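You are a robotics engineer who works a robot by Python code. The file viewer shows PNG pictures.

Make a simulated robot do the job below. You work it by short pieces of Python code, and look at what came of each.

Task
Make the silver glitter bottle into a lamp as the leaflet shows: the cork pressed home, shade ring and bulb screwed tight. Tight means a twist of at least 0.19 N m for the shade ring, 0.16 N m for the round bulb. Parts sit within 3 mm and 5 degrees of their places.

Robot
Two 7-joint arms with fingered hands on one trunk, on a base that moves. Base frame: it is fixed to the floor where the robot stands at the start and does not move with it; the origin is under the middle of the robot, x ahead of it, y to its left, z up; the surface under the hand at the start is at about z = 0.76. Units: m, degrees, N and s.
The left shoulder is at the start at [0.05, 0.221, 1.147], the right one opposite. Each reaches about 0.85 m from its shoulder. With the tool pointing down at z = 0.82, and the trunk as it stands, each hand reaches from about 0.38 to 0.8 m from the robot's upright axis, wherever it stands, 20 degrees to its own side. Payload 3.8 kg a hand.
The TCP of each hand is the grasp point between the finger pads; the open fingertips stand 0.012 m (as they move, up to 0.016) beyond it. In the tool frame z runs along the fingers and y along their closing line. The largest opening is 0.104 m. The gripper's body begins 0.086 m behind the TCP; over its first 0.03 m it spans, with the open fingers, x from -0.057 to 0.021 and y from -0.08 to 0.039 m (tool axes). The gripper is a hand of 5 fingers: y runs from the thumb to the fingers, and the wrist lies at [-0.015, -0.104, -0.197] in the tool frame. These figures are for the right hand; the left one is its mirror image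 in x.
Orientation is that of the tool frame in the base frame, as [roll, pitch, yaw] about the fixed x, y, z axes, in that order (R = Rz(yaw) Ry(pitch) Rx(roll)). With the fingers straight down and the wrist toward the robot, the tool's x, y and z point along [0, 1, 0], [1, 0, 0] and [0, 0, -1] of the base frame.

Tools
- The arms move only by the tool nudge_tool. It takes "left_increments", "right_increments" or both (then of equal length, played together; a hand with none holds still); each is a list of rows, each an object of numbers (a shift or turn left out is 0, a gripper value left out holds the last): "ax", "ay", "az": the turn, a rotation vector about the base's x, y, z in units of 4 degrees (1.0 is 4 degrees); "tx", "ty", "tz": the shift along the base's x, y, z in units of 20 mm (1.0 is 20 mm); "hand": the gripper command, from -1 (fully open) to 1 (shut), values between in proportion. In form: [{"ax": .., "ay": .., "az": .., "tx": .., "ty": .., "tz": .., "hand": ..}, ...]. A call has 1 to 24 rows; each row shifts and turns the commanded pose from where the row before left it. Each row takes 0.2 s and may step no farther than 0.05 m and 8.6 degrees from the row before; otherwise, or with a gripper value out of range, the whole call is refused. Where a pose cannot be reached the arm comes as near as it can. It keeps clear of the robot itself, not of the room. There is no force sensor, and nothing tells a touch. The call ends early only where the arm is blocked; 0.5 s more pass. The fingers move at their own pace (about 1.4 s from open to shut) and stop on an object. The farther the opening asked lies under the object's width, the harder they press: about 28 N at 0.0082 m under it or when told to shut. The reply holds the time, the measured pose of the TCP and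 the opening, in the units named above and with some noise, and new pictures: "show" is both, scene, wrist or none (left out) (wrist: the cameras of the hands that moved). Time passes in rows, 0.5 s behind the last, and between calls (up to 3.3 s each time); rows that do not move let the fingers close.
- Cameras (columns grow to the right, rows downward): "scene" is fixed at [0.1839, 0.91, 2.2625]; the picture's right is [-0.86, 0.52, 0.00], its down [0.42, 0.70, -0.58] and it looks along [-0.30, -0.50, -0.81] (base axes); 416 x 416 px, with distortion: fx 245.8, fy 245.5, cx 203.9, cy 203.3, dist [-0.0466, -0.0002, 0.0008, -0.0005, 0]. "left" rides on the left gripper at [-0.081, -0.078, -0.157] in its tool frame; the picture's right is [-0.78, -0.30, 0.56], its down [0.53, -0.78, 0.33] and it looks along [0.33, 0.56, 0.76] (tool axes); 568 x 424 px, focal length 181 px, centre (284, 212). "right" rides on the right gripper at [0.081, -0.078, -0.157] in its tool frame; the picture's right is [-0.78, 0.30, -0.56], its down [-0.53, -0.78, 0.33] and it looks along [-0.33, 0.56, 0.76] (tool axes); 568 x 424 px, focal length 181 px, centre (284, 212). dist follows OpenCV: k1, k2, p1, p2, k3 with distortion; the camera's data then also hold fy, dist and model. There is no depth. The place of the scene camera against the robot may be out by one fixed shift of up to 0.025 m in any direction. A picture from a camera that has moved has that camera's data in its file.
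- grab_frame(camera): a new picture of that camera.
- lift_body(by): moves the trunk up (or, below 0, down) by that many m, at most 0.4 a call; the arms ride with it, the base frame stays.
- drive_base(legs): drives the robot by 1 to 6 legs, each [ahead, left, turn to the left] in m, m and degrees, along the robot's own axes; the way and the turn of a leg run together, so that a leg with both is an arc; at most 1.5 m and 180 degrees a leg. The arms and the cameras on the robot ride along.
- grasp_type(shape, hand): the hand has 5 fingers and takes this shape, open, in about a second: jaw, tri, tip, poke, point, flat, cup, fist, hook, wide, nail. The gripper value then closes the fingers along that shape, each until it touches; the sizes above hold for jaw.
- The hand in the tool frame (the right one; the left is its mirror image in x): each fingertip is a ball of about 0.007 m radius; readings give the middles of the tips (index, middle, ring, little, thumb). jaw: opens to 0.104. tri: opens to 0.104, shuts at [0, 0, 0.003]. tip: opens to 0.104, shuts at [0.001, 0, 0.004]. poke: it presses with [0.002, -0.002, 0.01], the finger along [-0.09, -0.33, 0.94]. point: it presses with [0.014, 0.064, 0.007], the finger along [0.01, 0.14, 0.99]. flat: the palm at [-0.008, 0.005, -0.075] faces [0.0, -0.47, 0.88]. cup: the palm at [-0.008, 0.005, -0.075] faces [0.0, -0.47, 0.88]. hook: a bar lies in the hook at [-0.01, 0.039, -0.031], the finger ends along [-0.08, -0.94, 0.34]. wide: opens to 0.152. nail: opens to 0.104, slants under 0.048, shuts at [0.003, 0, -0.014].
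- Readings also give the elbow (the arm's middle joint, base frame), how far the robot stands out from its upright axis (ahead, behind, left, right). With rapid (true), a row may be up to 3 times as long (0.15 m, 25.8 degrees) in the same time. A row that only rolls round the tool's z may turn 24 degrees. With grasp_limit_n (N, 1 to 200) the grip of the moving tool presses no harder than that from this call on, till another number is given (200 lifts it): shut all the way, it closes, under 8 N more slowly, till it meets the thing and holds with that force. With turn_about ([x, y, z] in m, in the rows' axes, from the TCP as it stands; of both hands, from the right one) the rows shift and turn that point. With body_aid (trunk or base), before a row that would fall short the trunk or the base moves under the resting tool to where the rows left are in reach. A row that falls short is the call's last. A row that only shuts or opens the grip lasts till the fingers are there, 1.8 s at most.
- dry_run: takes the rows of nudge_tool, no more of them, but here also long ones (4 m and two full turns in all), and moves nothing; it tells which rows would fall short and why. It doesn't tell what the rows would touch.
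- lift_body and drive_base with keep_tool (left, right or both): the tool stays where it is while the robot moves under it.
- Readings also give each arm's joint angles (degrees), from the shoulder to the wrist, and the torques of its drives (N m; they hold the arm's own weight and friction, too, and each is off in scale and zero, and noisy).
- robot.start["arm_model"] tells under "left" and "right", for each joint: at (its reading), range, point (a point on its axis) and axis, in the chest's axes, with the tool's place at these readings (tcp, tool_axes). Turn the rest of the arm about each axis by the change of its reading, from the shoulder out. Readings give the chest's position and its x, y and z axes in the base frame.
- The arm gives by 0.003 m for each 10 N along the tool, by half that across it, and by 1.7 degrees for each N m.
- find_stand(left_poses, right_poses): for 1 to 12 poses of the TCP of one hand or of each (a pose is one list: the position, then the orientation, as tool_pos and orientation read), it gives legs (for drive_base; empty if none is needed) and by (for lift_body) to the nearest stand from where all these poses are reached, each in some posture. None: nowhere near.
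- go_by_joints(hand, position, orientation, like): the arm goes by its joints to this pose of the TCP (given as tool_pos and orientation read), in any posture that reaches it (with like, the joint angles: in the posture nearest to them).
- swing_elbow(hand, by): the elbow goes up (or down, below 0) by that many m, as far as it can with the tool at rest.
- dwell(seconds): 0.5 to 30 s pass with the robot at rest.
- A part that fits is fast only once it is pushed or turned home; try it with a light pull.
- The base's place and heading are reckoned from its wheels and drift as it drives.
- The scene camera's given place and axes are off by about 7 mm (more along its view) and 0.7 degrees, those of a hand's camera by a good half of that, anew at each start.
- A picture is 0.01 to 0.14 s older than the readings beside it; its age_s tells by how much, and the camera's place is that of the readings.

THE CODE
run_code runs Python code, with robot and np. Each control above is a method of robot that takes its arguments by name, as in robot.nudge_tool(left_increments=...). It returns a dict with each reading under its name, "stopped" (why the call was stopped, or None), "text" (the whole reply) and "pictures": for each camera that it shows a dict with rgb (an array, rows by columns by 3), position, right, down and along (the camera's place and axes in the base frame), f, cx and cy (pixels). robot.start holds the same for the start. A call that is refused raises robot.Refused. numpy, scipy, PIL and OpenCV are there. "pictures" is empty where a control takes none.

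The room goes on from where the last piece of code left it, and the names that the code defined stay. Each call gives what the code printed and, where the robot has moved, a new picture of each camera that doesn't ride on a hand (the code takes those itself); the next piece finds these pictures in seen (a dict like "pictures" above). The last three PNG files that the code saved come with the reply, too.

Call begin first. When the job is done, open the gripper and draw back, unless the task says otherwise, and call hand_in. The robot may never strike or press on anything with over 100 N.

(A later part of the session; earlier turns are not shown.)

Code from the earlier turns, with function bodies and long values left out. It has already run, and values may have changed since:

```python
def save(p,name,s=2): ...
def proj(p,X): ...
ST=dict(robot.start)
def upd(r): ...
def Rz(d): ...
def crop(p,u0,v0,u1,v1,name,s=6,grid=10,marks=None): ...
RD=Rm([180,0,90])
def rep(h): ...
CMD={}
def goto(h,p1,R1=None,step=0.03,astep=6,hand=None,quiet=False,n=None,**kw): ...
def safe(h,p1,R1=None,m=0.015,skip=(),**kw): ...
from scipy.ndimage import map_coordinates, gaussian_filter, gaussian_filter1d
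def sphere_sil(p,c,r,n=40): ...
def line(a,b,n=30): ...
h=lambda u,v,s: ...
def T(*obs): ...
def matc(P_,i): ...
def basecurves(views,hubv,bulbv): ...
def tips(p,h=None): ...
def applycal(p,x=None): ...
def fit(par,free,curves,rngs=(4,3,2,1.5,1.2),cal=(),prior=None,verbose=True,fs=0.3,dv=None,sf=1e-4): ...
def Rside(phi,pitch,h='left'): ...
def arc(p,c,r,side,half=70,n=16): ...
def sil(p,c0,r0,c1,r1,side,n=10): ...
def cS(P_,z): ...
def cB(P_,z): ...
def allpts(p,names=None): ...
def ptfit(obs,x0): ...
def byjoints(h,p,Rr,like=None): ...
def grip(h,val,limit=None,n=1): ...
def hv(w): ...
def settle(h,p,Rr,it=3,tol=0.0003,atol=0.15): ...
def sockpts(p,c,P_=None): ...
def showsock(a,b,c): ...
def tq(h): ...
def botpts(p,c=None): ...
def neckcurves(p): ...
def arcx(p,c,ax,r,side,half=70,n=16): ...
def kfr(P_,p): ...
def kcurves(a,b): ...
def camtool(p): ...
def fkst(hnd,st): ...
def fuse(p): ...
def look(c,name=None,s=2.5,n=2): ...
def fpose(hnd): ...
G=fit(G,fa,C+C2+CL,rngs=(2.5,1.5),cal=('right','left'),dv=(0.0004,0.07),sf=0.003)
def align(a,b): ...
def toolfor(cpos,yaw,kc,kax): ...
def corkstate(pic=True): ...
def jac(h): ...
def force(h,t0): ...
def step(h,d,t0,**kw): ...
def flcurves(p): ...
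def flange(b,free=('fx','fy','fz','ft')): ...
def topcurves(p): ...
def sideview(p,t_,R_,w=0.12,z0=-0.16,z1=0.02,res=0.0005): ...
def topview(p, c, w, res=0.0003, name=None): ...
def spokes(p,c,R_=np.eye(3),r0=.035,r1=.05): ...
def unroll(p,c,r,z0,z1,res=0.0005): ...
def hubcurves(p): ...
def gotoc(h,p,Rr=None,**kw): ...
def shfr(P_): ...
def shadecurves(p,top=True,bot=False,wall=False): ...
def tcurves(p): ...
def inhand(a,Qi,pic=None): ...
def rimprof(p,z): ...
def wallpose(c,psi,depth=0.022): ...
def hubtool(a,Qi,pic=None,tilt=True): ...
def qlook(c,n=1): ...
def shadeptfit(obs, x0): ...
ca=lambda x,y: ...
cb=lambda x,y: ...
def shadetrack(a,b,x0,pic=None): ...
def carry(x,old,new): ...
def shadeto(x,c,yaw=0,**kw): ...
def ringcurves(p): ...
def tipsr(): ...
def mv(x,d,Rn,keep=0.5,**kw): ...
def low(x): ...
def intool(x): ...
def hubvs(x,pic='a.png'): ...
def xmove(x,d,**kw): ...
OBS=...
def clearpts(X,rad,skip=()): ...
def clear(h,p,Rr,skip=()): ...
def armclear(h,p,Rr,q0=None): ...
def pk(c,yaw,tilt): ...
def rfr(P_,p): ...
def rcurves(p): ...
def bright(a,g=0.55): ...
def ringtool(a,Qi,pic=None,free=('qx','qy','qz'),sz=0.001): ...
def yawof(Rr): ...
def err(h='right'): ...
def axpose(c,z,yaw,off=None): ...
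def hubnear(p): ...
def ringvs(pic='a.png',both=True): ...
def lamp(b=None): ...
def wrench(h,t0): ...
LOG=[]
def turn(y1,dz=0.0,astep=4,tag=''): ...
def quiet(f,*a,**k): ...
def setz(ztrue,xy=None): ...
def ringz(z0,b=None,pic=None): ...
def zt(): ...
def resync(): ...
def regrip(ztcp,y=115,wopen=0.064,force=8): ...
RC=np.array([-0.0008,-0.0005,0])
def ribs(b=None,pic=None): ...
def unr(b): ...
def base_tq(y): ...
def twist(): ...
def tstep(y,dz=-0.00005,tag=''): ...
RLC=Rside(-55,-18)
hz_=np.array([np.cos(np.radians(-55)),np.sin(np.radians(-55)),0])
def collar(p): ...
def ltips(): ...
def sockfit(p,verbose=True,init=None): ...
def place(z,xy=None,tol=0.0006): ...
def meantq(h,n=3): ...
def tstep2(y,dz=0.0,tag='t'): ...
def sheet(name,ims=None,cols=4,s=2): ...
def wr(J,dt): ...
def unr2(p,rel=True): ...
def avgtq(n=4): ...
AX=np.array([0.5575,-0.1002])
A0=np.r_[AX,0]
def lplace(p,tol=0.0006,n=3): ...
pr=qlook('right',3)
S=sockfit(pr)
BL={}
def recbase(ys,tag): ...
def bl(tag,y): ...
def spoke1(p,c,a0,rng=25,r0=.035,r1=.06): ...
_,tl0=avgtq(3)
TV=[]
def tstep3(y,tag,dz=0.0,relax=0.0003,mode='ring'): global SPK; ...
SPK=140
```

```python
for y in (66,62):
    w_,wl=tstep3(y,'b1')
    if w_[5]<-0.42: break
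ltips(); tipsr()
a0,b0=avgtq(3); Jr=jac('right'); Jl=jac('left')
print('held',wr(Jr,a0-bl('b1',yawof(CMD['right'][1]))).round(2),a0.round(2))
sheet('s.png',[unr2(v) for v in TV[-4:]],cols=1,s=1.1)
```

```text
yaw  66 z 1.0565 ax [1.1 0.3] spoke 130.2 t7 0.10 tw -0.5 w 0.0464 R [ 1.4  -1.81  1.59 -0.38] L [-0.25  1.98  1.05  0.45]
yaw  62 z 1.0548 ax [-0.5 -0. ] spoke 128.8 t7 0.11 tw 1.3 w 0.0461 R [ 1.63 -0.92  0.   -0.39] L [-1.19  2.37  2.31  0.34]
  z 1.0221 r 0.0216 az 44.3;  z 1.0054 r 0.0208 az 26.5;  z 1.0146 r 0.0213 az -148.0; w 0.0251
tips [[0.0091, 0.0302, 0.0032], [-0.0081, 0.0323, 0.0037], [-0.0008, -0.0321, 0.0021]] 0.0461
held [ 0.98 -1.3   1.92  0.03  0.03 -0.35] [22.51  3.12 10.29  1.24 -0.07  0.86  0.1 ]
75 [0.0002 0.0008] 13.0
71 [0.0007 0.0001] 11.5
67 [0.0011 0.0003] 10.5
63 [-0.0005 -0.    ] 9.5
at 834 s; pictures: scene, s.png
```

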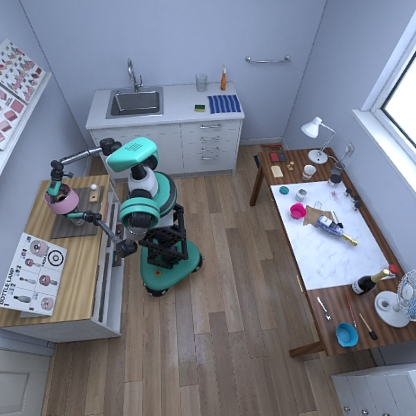

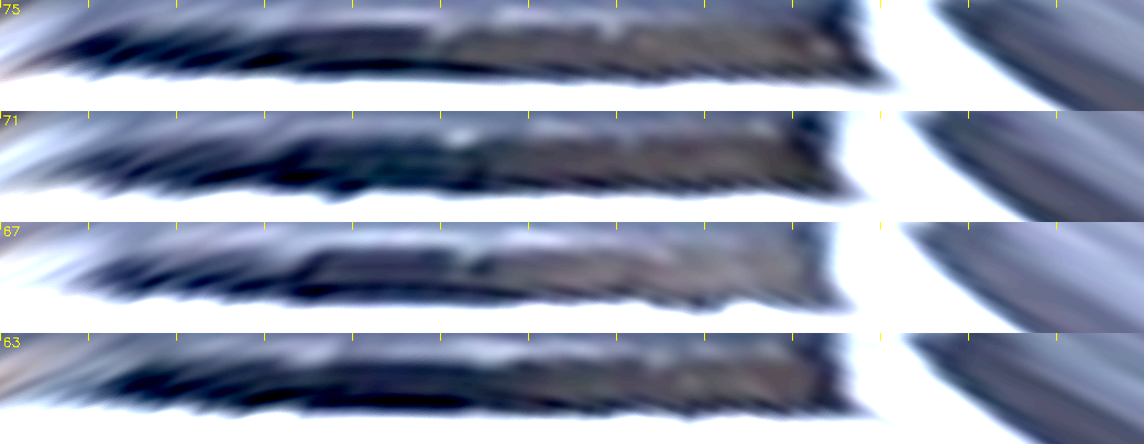

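```python
quiet(grip,'right',1,limit=6,n=2)
quiet(grip,'right',hv(0.064)); a1,b1=avgtq(3)
print('release: right',wr(Jr,a0-a1).round(2),'left',wr(Jl,b0-b1).round(2))
pr=qlook('right',2); S=sockfit(pr); c=np.array([S['sx'],S['sy']]); SPK=spoke1(pr,c,135); print(SPK); ltips()
Rr=CMD['right'][1]
place(1.066,c); place(1.075,c-0.002*Rr[:2,1])
for z in (1.10,1.125,1.15):
    goto('right',np.r_[CMD['right'][0][:2],z],step=0.008)
pr=qlook('right',3); S=sockfit(pr); c=np.array([S['sx'],S['sy']]); print(spokes(pr,np.r_[c,1.04],r0=.04,r1=.06)); crop(pr,130,170,330,340,'r.png',5)
pl=qlook('left',2); save(pl,'l.png',2)
```

```text
release: right [ 0.81 -1.44  1.96  0.05  0.02 -0.35] left [-0.69  1.48  2.01 -0.03  0.03  0.45]
all med 0.1 {'sx': 0.5548, 'sy': -0.1004} {}
138.0
  z 1.0231 r 0.0179 az 44.9;  z 1.0057 r 0.0186 az 31.3;  z 1.0132 r 0.0240 az -148.0; w 0.0243
right W pos [ 0.5547 -0.0987  1.0997] ori [-179.9    0.2  151.6] w 0.0634 q [80.7, 40.7, -65.2, 86.0, 91.4, -70.9, -19.9] elb [ 0.262 -0.39   1.213] t 843.3
right W pos [ 0.5549 -0.1004  1.1255] ori [-179.9    0.1  151.6] w 0.0634 q [82.8, 40.0, -64.0, 85.1, 92.3, -73.5, -19.3] elb [ 0.264 -0.387  1.223] t 844.4
right W pos [ 0.5546 -0.0984  1.1494] ori [-179.9    0.1  151.6] w 0.0634 q [85.2, 39.0, -62.9, 83.9, 93.1, -76.3, -18.7] elb [ 0.273 -0.383  1.232] t 845.7
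all med 0.13 {'sx': 0.5552, 'sy': -0.0991} {}
18.0
at 848 s; pictures: scene, r.png, l.png
```

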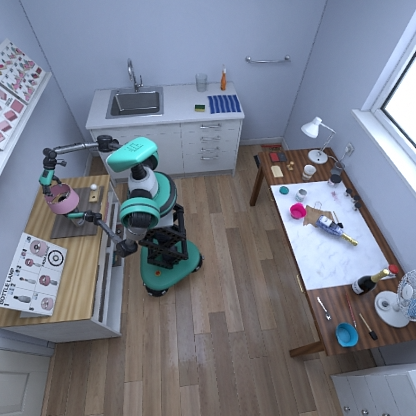

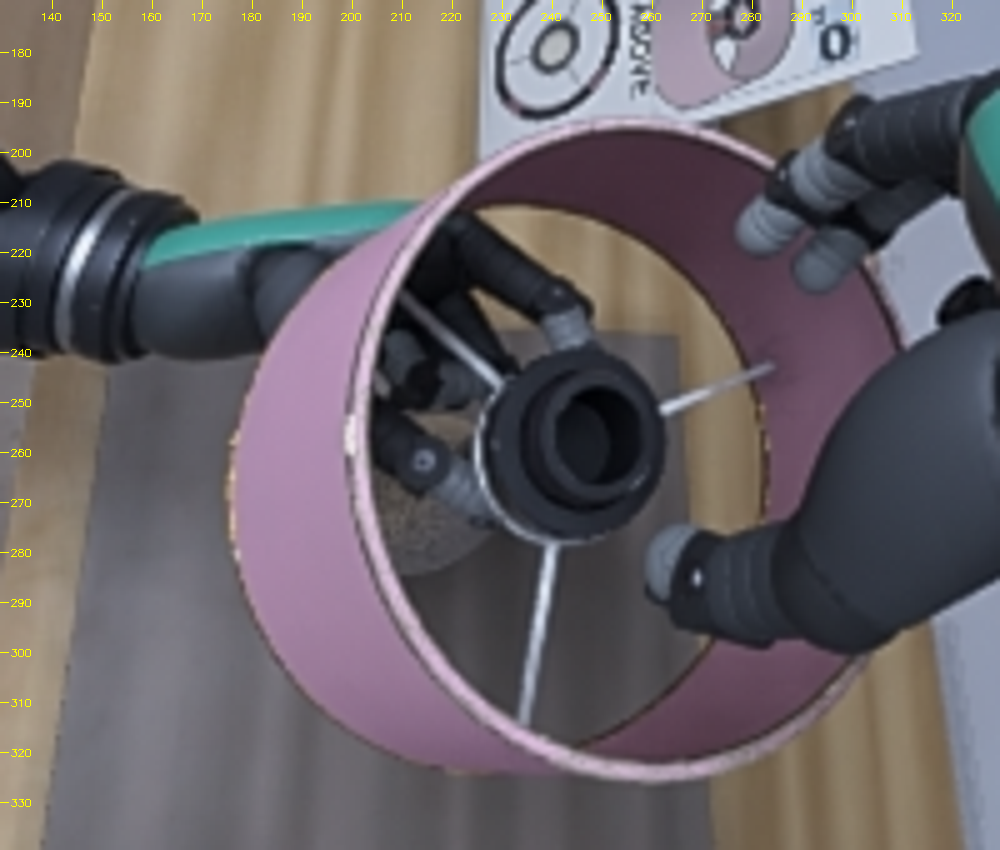

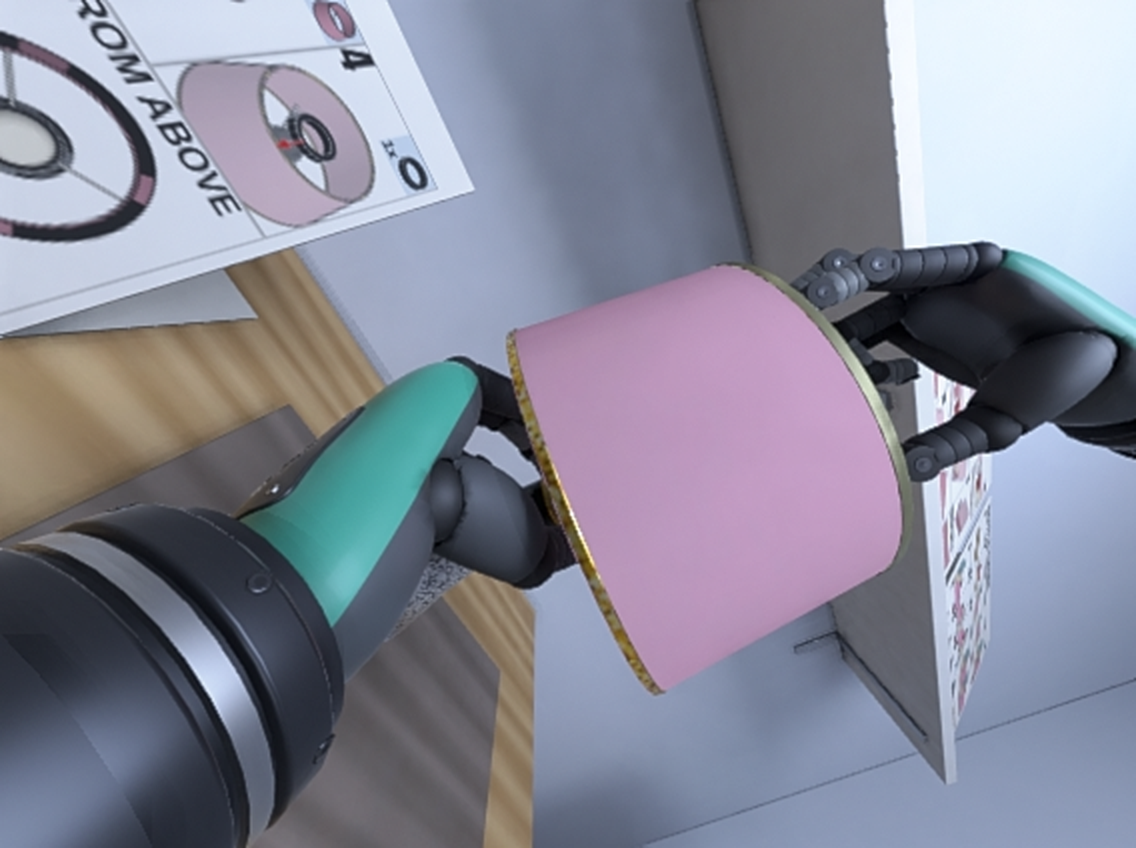

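```python
quiet(grip,'left',1,limit=10,n=2); quiet(grip,'left',1,limit=4,n=2); quiet(grip,'left',hv(0.05)); upd(robot.dwell(seconds=1.0))
pr=qlook('right',3); S=sockfit(pr); AX=np.array([S['sx'],S['sy']]); A0=np.r_[AX,0]; print(spokes(pr,np.r_[AX,1.04],r0=.04,r1=.06)); ltips()
print(OBS)
```

```text
all med 0.126 {'sx': 0.555, 'sy': -0.0988} {}
18.0
  z 1.0218 r 0.0340 az 35.7;  z 1.0060 r 0.0336 az 27.1;  z 1.0138 r 0.0310 az -142.4; w 0.0502
{'bottle': (0.5605, -0.105, 0.035, 0.9, 0.7), 'neck': (0.5605, -0.105, 0.028, 1.02, 0.7), 'shade': (0.5597, -0.1046, 0.089, 1.122, 1.017), 'block': (0.48, -0.3, 0.046, 0.802, 0.7), 'block2': (0.48, -0.38, 0.046, 0.802, 0.7), 'bulb': (0.48, -0.378, 0.024, 0.853, 0.7)}
at 854 s; pictures: scene
```

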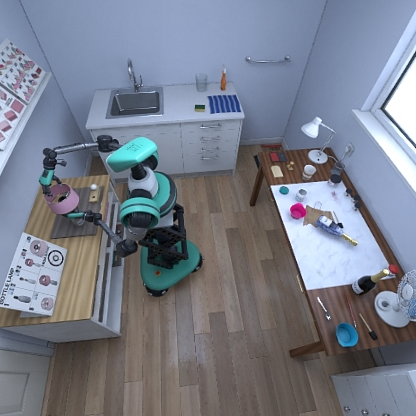

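```python
for k in ('bottle','neck','shade'): OBS[k]=(AX[0],AX[1])+OBS[k][2:]
U=np.array([G['ux'],G['uy'],G['uz']])
resync()
goto('right',CMD['right'][0]+[0,0,0.015],step=0.01)
RB=Rz(20)@RD
safe('right',np.array([U[0]+0.01,U[1],1.165]),RB,step=0.025,astep=5)
safe('right',np.array([U[0],U[1],0.92]),RB,step=0.025)
b1_=qlook('right',3); save(b1_,'r.png',2)
```

```text
right W pos [ 0.5533 -0.1002  1.1639] ori [-179.9    0.1  151.6] w 0.0634 q [87.2, 38.8, -63.6, 83.1, 94.3, -77.0, -18.5] elb [ 0.269 -0.383  1.243] t 854.9
clear ('shade', 0.029)
right W pos [ 0.4884 -0.3779  1.1646] ori [179.8   0.  109.7] w 0.0634 q [77.7, 81.7, -56.0, 101.9, 91.6, -72.0, 0.4] elb [ 0.094 -0.504  1.255] t 857.8
clear ('bulb', 0.063)
right W pos [ 0.4789 -0.3774  0.9187] ori [180.    0.1 109.8] w 0.0634 q [53.2, 82.4, -69.9, 101.7, 80.6, -35.4, 0.6] elb [ 0.086 -0.507  1.221] t 860.3
at 862 s; pictures: scene, r.png
```

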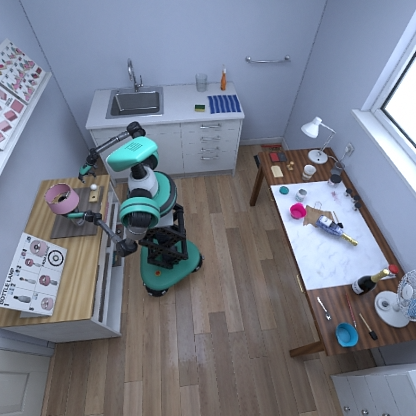

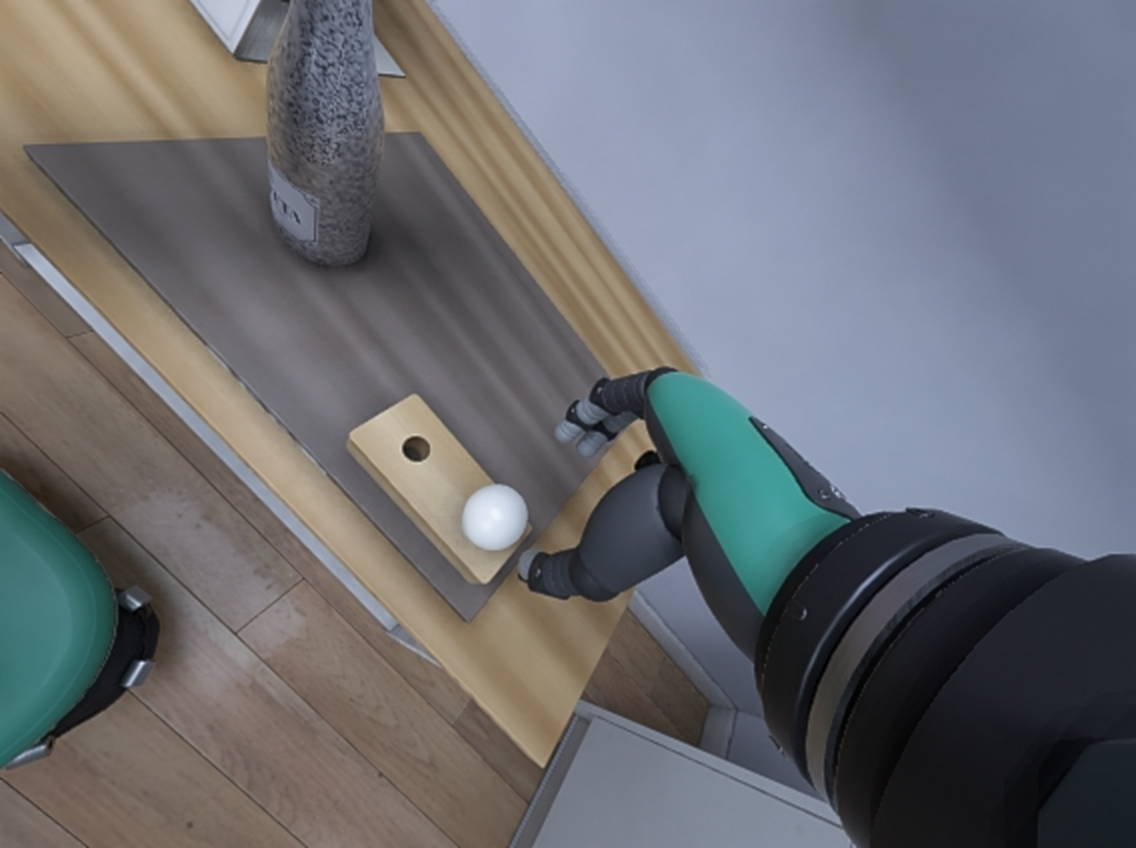

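```python
def bulbcurves(p): return [('sph',p,lambda P_,p:sphere_sil(p,np.array([P_['ux'],P_['uy'],P_['uz']]),P_['ur']),0,True)]
quiet(turn,-25,astep=6); LOG.pop()
b2_=qlook('right',3)
quiet(turn,20,astep=6); LOG.pop()
UB={k:G[k] for k in('ux','uy','uz','ur')}
UB=fit(UB,['ux','uy','uz','ur'],bulbcurves(b1_)+bulbcurves(b2_),rngs=(3,2,1.5),verbose=2)
U=np.array([UB['ux'],UB['uy'],UB['uz']])
place(0.87,U[:2]); b3_=qlook('right',3)
UB=fit(UB,['ux','uy','uz','ur'],bulbcurves(b1_)+bulbcurves(b2_)+bulbcurves(b3_),rngs=(2,1.5),verbose=2)
crop(b3_,220,200,320,300,'r.png',9,marks=proj(b3_,sphere_sil(b3_,np.array([UB['ux'],UB['uy'],UB['uz']]),UB['ur'])))
pl=qlook('left',2); save(pl,'l.png',2)
```

```text
sph/221 n40 0.11 +0.04 | sph/222 n40 0.11 -0.03
all med 0.11 {'ux': 0.4797, 'uy': -0.3781, 'uz': 0.8279, 'ur': 0.0234} {}
sph/221 n40 0.15 +0.05 | sph/222 n40 0.11 -0.00 | sph/223 n40 0.14 -0.05
all med 0.136 {'ux': 0.4796, 'uy': -0.3778, 'uz': 0.8288, 'ur': 0.0233} {}
at 875 s; pictures: scene, r.png, l.png
```

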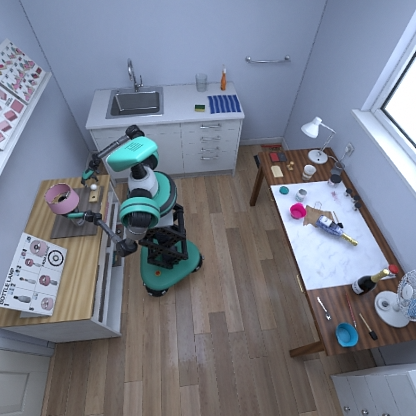

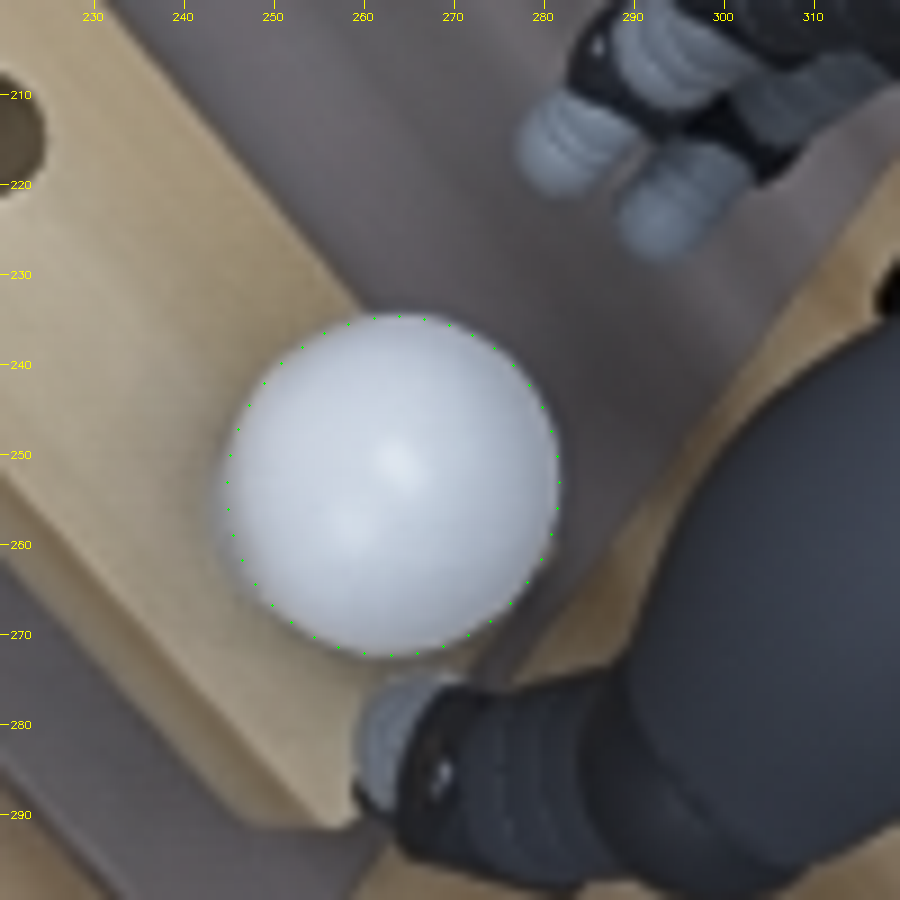

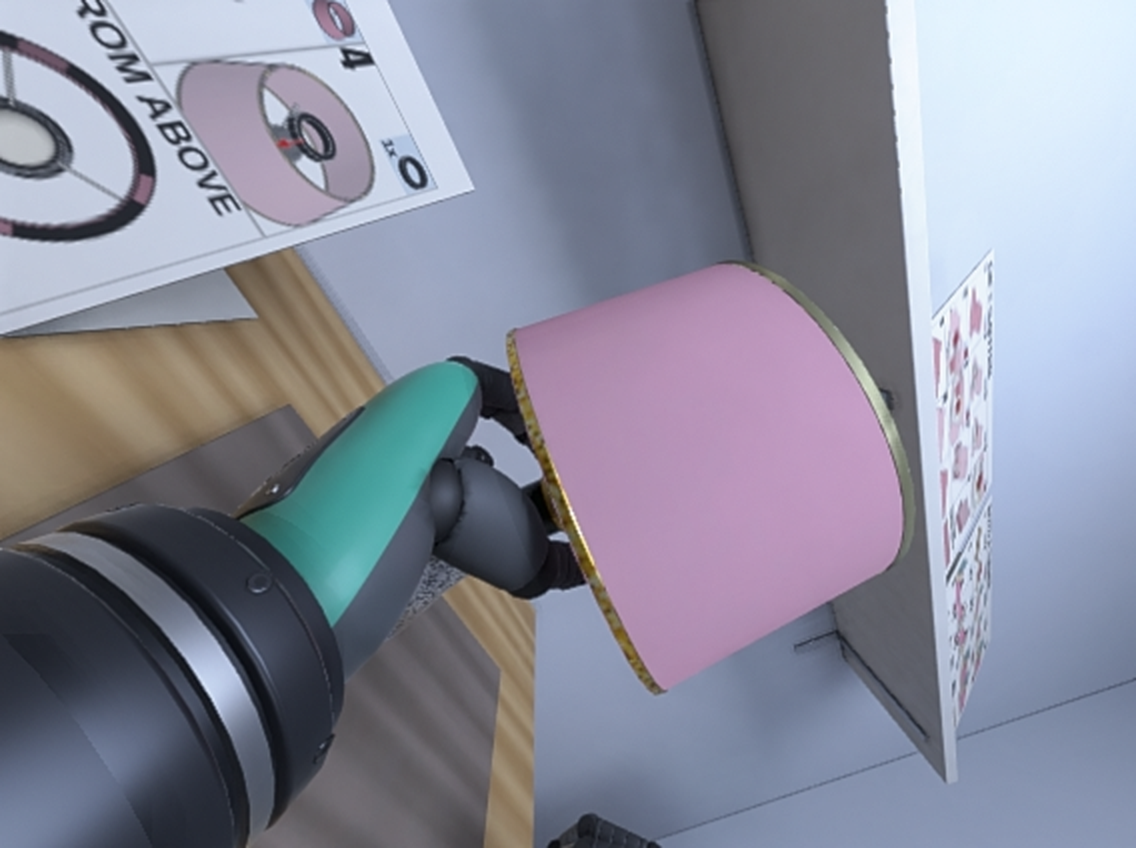

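```python
U=np.array([UB['ux'],UB['uy'],UB['uz']])
def inhand(p,init=None,free=('ux','uy','uz'),verbose=False):
    t_,R_=p['tool']; c=t_+R_@(np.array([0,0,0.002]) if init is None else init)
    P_=fit(dict(ux=c[0],uy=c[1],uz=c[2],ur=0.0233),list(free),bulbcurves(p),rngs=(3,2,1.5,1.2),verbose=verbose)
    c=np.array([P_['ux'],P_['uy'],P_['uz']]); return c,R_.T@(c-t_)
place(0.845,U[:2]); place(0.831,U[:2]); rep('right')
p=qlook('right',2); c,ct=inhand(p,p['tool'][1].T@(U-p['tool'][0])); print(c,ct, p['tool'][1].T@(U-p['tool'][0]))
crop(p,240,190,340,290,'r.png',9,marks=proj(p,sphere_sil(p,U,UB['ur'])))
```

```text
right W pos [ 0.4791 -0.3775  0.8311] ori [-179.7    0.1  109.6] w 0.0634 q [48.5, 75.1, -75.2, 92.7, 76.7, -25.9, 0.2] elb [ 0.105 -0.493  1.184] t 879.0
[ 0.4795 -0.3781  0.8294] [-0.0007 -0.0003  0.0018] [-0.0004 -0.0001  0.0025]
at 880 s; pictures: scene, r.png
```

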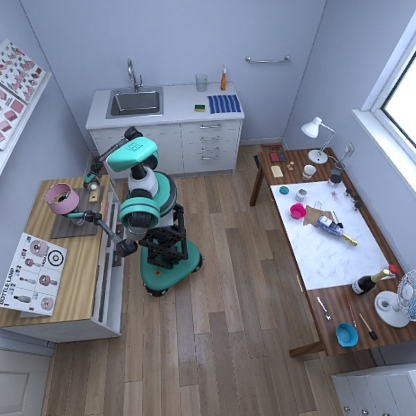

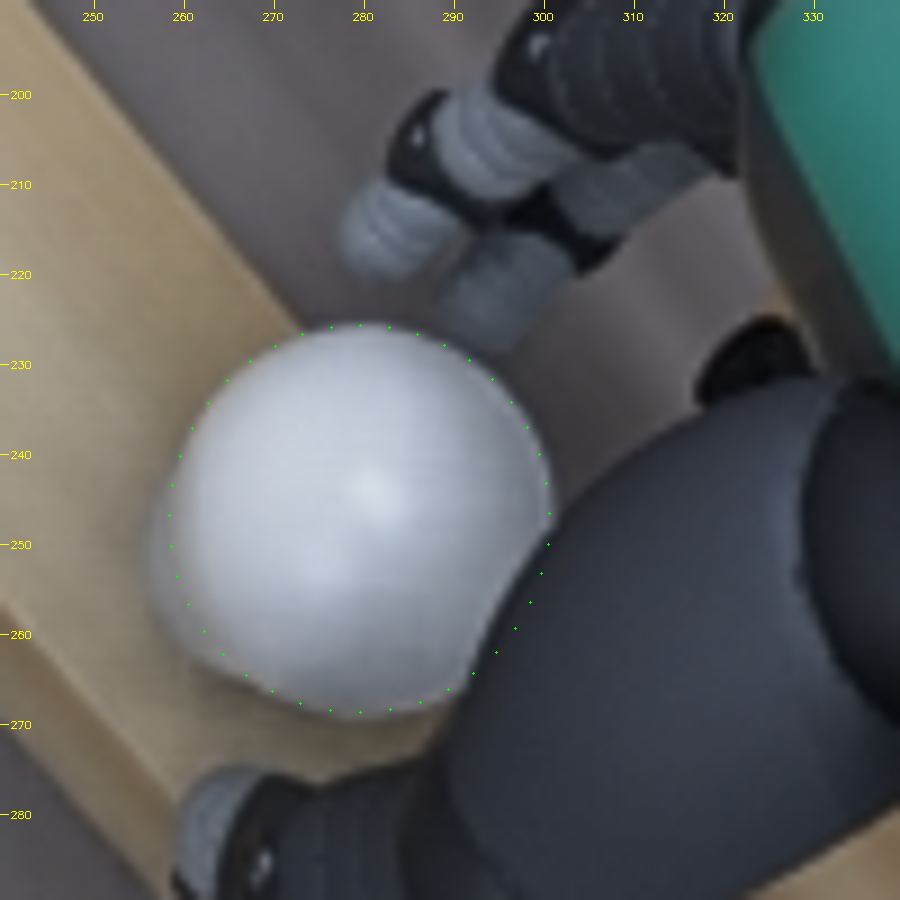

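```python
quiet(grip,'right',1,limit=3,n=4); tipsr(); quiet(grip,'right',1,limit=7,n=2); tipsr()
p=qlook('right',2); c,ct=inhand(p); print(c,ct); crop(p,240,190,340,290,'r.png',9,marks=proj(p,sphere_sil(p,U,UB['ur'])))
resync(); t0=tq('right')
for i in range(2): step('right',np.array([0,0,0.003]),t0)
p=qlook('right',2); c,ct=inhand(p); print(c,ct); tipsr(); crop(p,180,150,380,350,'r2.png',5,marks=proj(p,sphere_sil(p,c,UB['ur'])))
```

```text
tips [[0.0088, 0.0238, 0.0035], [-0.0093, 0.024, 0.0039], [-0.0001, -0.0312, 0.0032]] 0.0381
tips [[0.0088, 0.0238, 0.0035], [-0.0084, 0.0244, 0.0036], [0.0, -0.0303, 0.0029]] 0.0372
[ 0.482  -0.38    0.8237] [-0.0031  0.0015  0.0072]
cmd z 0.8338 lag [ 0.4 -0.5  0.7] F [-0.8 -0.3  1.1] w 0.0376 [14.05  9.24  9.    1.41  0.07  0.48 -0.16]
cmd z 0.8368 lag [ 1.  -0.2  0. ] F [-0.8 -0.5  1.5] w 0.0376 [14.05  9.94  8.93  1.98 -0.03  0.53 -0.13]
[ 0.4833 -0.3802  0.8297] [-0.0033  0.0018  0.0072]
tips [[0.0088, 0.0238, 0.0035], [-0.0084, 0.0244, 0.0036], [0.0, -0.0303, 0.0029]] 0.0376
at 886 s; pictures: scene, r.png, r2.png
```

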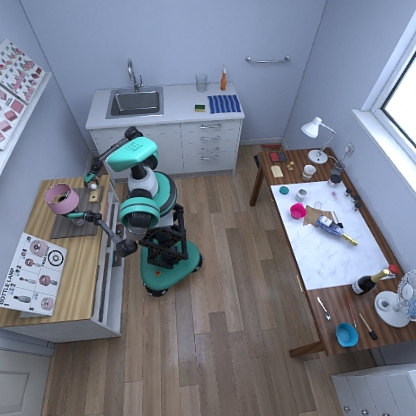

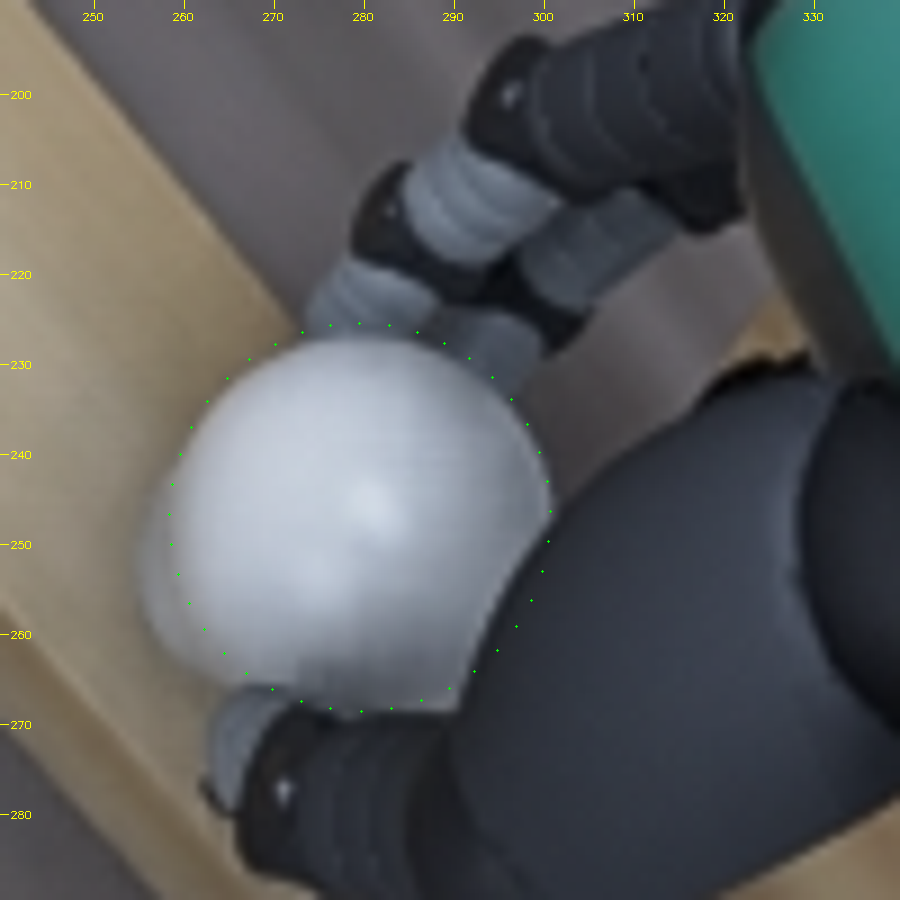

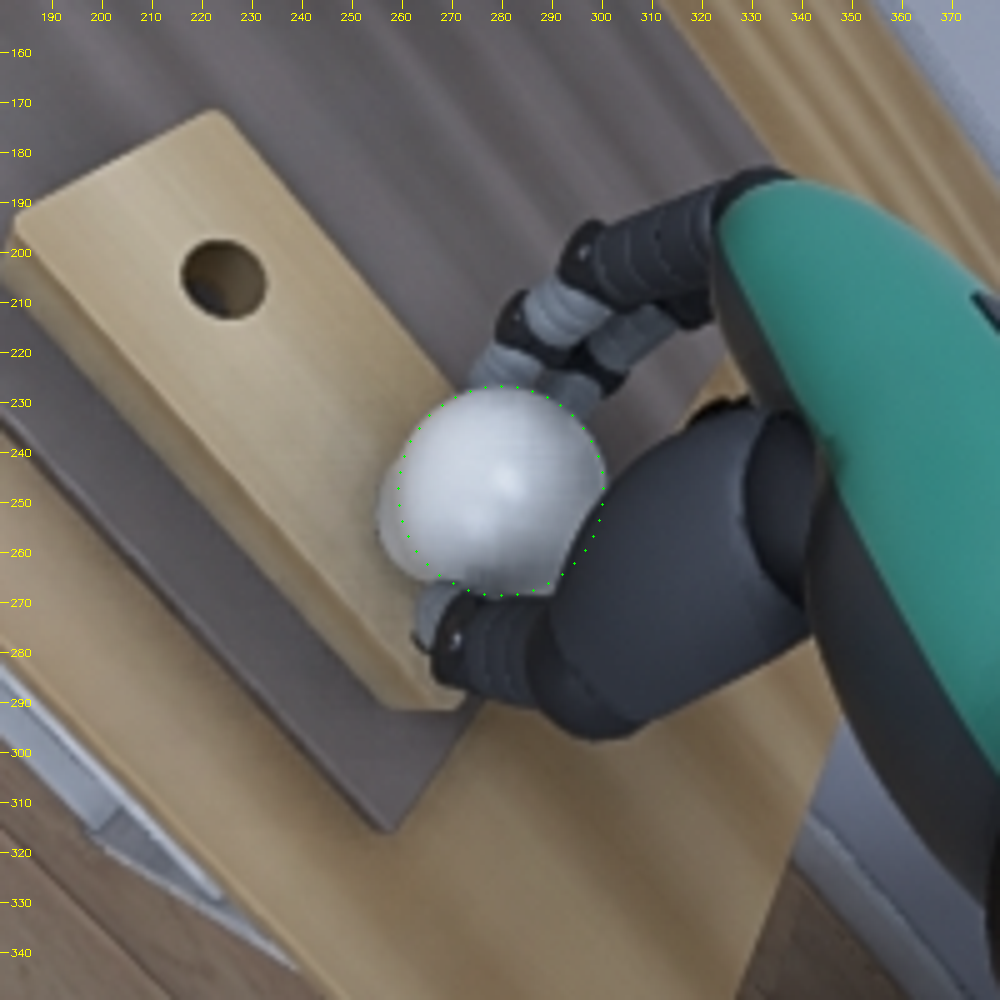

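```python
goto('right',CMD['right'][0]+[0,0,0.03],step=0.004); print(force('right',t0).round(1)); 
goto('right',CMD['right'][0]+[0,0,0.04],step=0.008); tipsr()
p=qlook('right',3); crop(p,180,150,380,350,'r2.png',5); crop(bright(p,0.7),235,210,315,290,'r.png',11)
```

```text
right W pos [ 0.4797 -0.3784  0.8679] ori [-179.8    0.1  109.6] w 0.037 q [50.5, 78.6, -73.0, 97.2, 77.7, -30.0, 1.0] elb [ 0.096 -0.501  1.201] t 888.3
[ 0.8 -0.1 -0.6]
right W pos [ 0.4786 -0.3769  0.9068] ori [-179.8    0.2  109.6] w 0.0378 q [52.7, 81.7, -70.3, 101.2, 79.5, -34.7, 1.3] elb [ 0.085 -0.503  1.214] t 889.8
tips [[0.0096, 0.0227, 0.0037], [-0.0092, 0.0233, 0.0036], [0.0006, -0.03, 0.0023]] 0.0378
at 891 s; pictures: scene, r2.png, r.png
```

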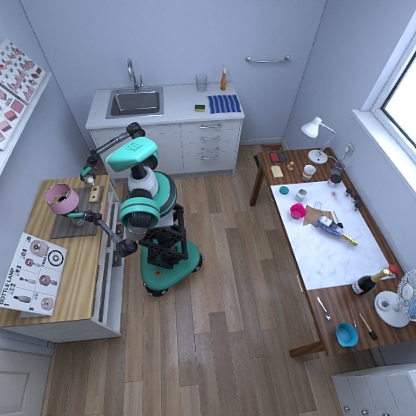

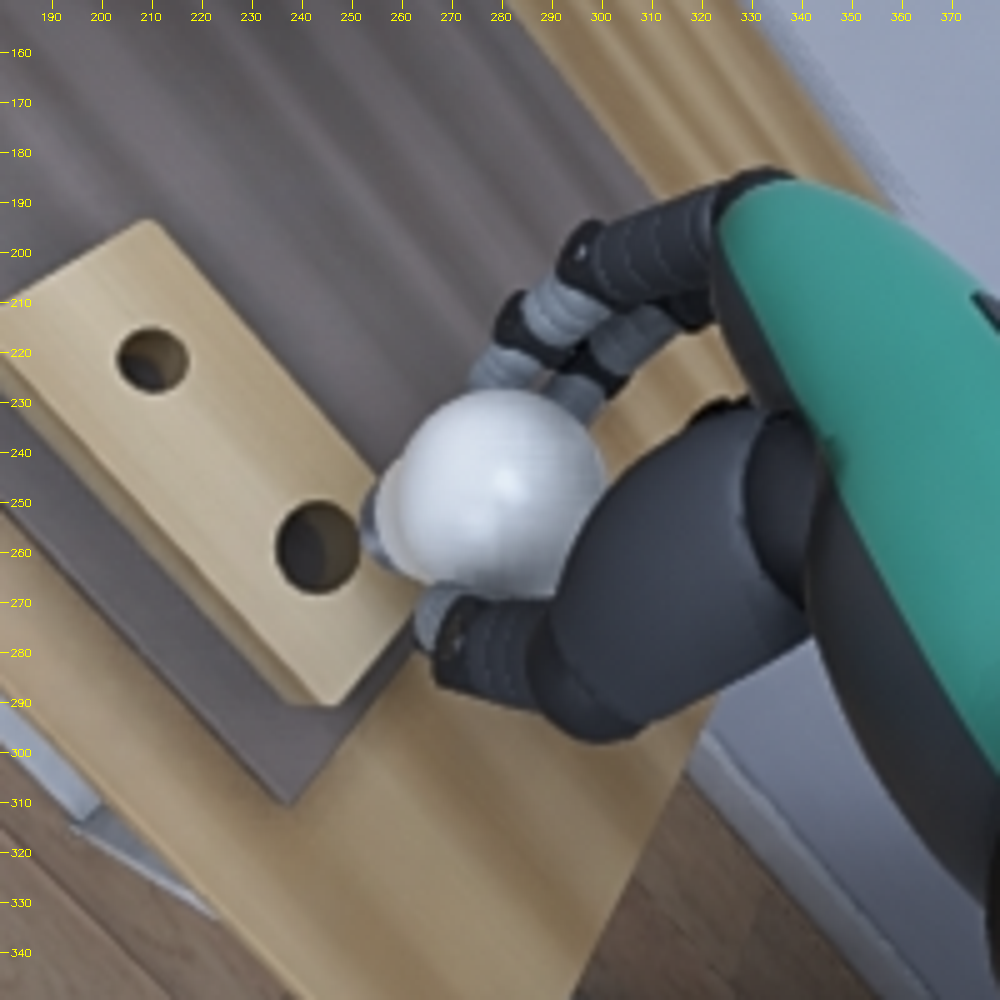

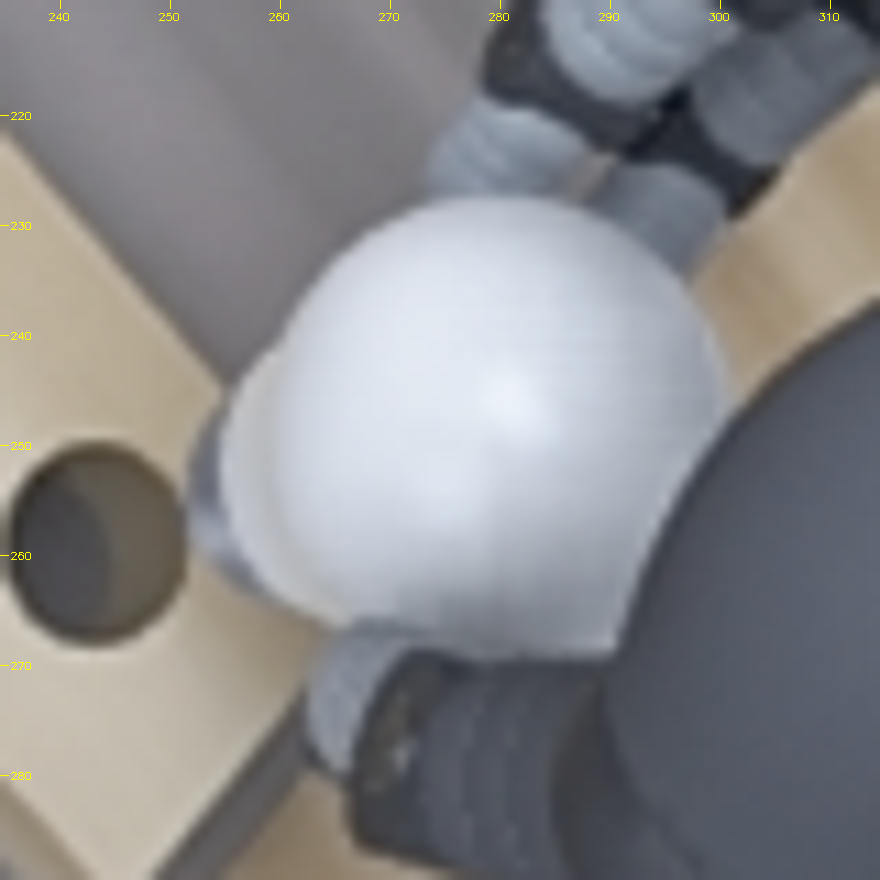

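```python
OBS.pop('bulb',None)
print(pl['position'],pl['along'])
PV=np.array([0.45,-0.26,1.08]); print(proj(pl,PV[None]-[0,0,0.03]))
safe('right',np.array([0.47,-0.36,1.08]),RB,step=0.015)
safe('right',PV,RB,step=0.012)
v1=qlook('left',4); save(v1,'l.png',2); r1=qlook('right',2); tipsr()
uv=proj(v1,PV[None]-[0,0,0.025])[0]; crop(v1,uv[0]-45,uv[1]-40,uv[0]+45,uv[1]+40,'l2.png',10)
```

```text
[0.3924 0.0016 1.0411] [ 0.9296 -0.3596 -0.0802]
[[419.7221 452.2567]]
clear ('block2', 0.092)
right W pos [ 0.4703 -0.359   1.0799] ori [-179.7    0.2  109.6] w 0.0378 q [63.9, 87.8, -56.2, 111.4, 87.9, -58.4, 4.7] elb [ 0.065 -0.511  1.25 ] t 894.2
clear ('shade', 0.038)
right W pos [ 0.4505 -0.2595  1.082 ] ori [-179.7    0.1  109.6] w 0.0378 q [65.4, 80.8, -57.4, 124.0, 74.7, -63.5, 25.3] elb [ 0.096 -0.506  1.239] t 896.5
tips [[0.0091, 0.0233, 0.0037], [-0.0079, 0.0226, 0.0047], [-0.0008, -0.0302, 0.0028]] 0.0357
at 900 s; pictures: scene, l.png, l2.png
```

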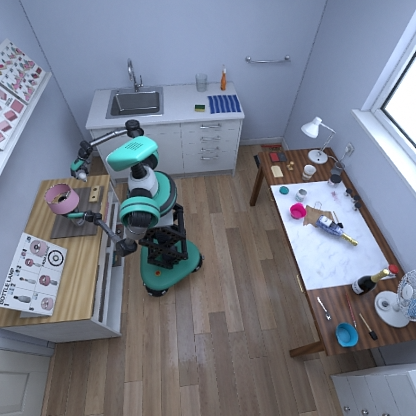

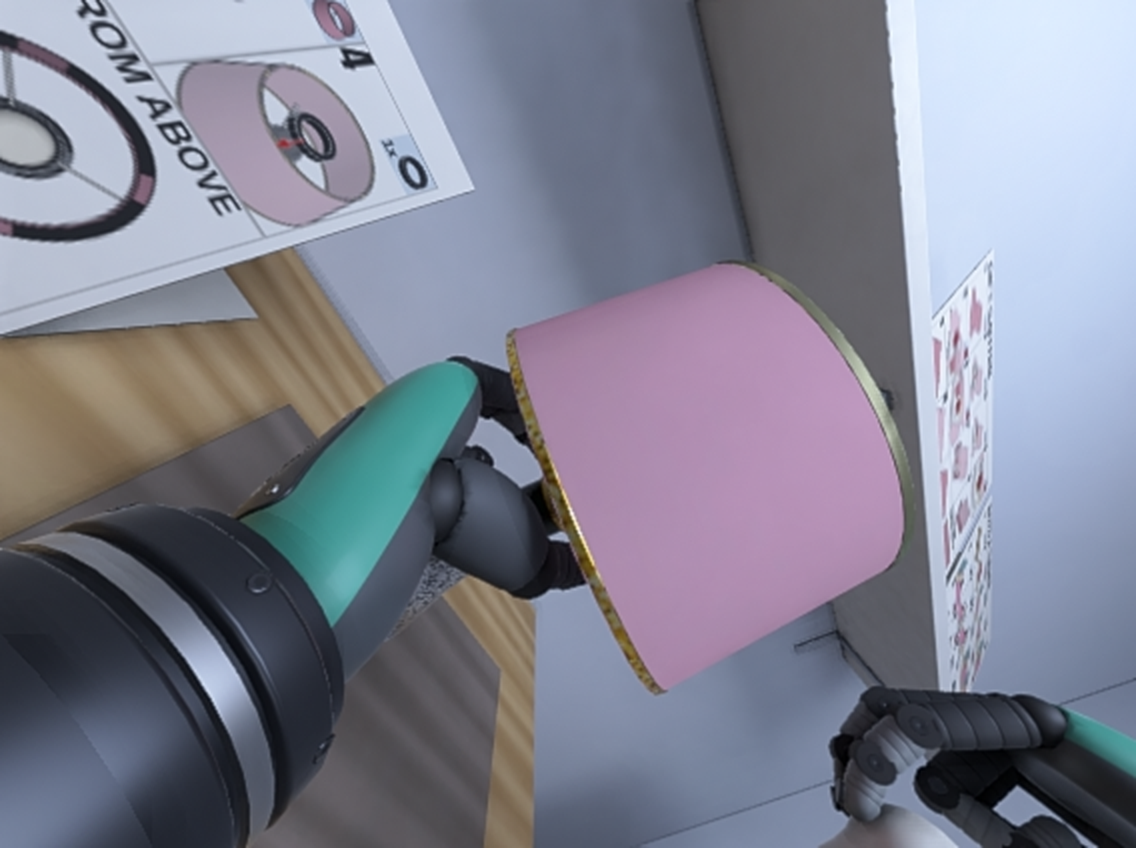

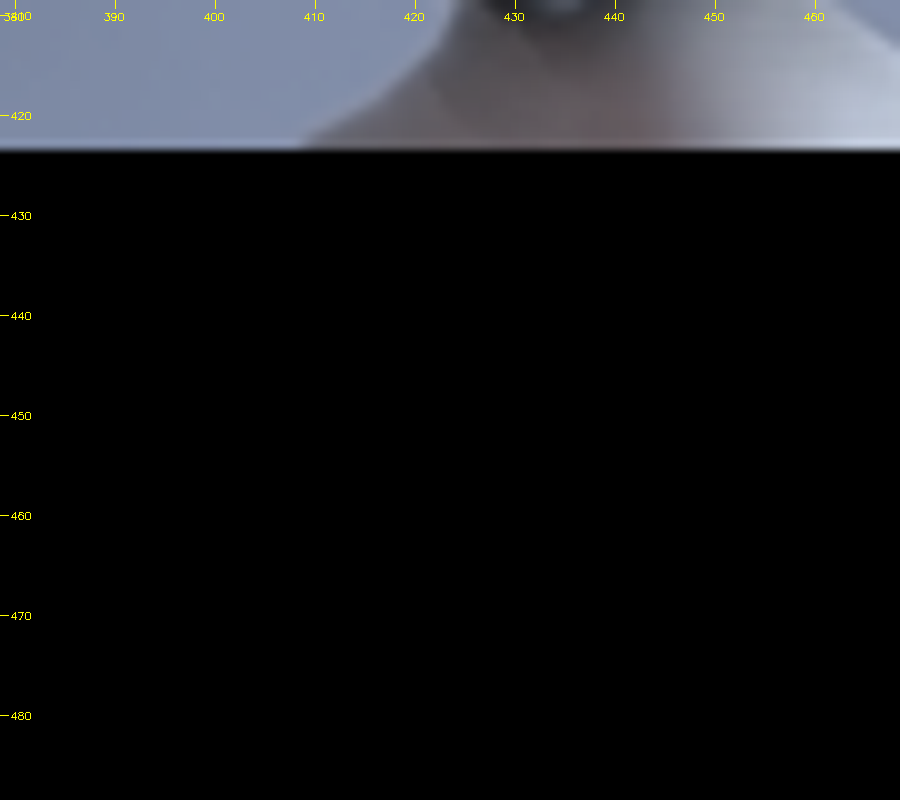

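```python
PV=np.array([0.535,-0.075,1.215]); print(proj(pl,np.array([PV,PV-[0,0,0.06]])))
safe('right',np.array([0.47,-0.27,1.215]),RB,step=0.015)
safe('right',PV,Rz(35)@RD,step=0.015)
v1=qlook('left',4); save(v1,'l.png',2); r1=qlook('right',2); tipsr()
uv=proj(v1,PV[None]-[0,0,0.025])[0]; crop(v1,uv[0]-75,uv[1]-60,uv[0]+75,uv[1]+60,'l2.png',7)
```

```text
[[504.3329 140.2546]
 [431.9371 171.8642]]
clear ('shade', 0.038)
right W pos [ 0.4683 -0.2696  1.2153] ori [-179.7    0.1  109.6] w 0.0349 q [79.5, 70.0, -47.6, 111.8, 84.0, -85.3, 19.7] elb [ 0.146 -0.486  1.25 ] t 902.0
clear ('shade', 0.079)
right W pos [ 0.5343 -0.0723  1.217 ] ori [-179.8    0.   124.4] w 0.0357 q [89.4, 35.8, -58.8, 94.0, 75.5, -84.9, 20.2] elb [ 0.277 -0.369  1.254] t 905.3
tips [[0.0094, 0.0234, 0.0041], [-0.0091, 0.0239, 0.0049], [-0.0009, -0.0301, 0.0028]] 0.0356
at 908 s; pictures: scene, l.png, l2.png
```

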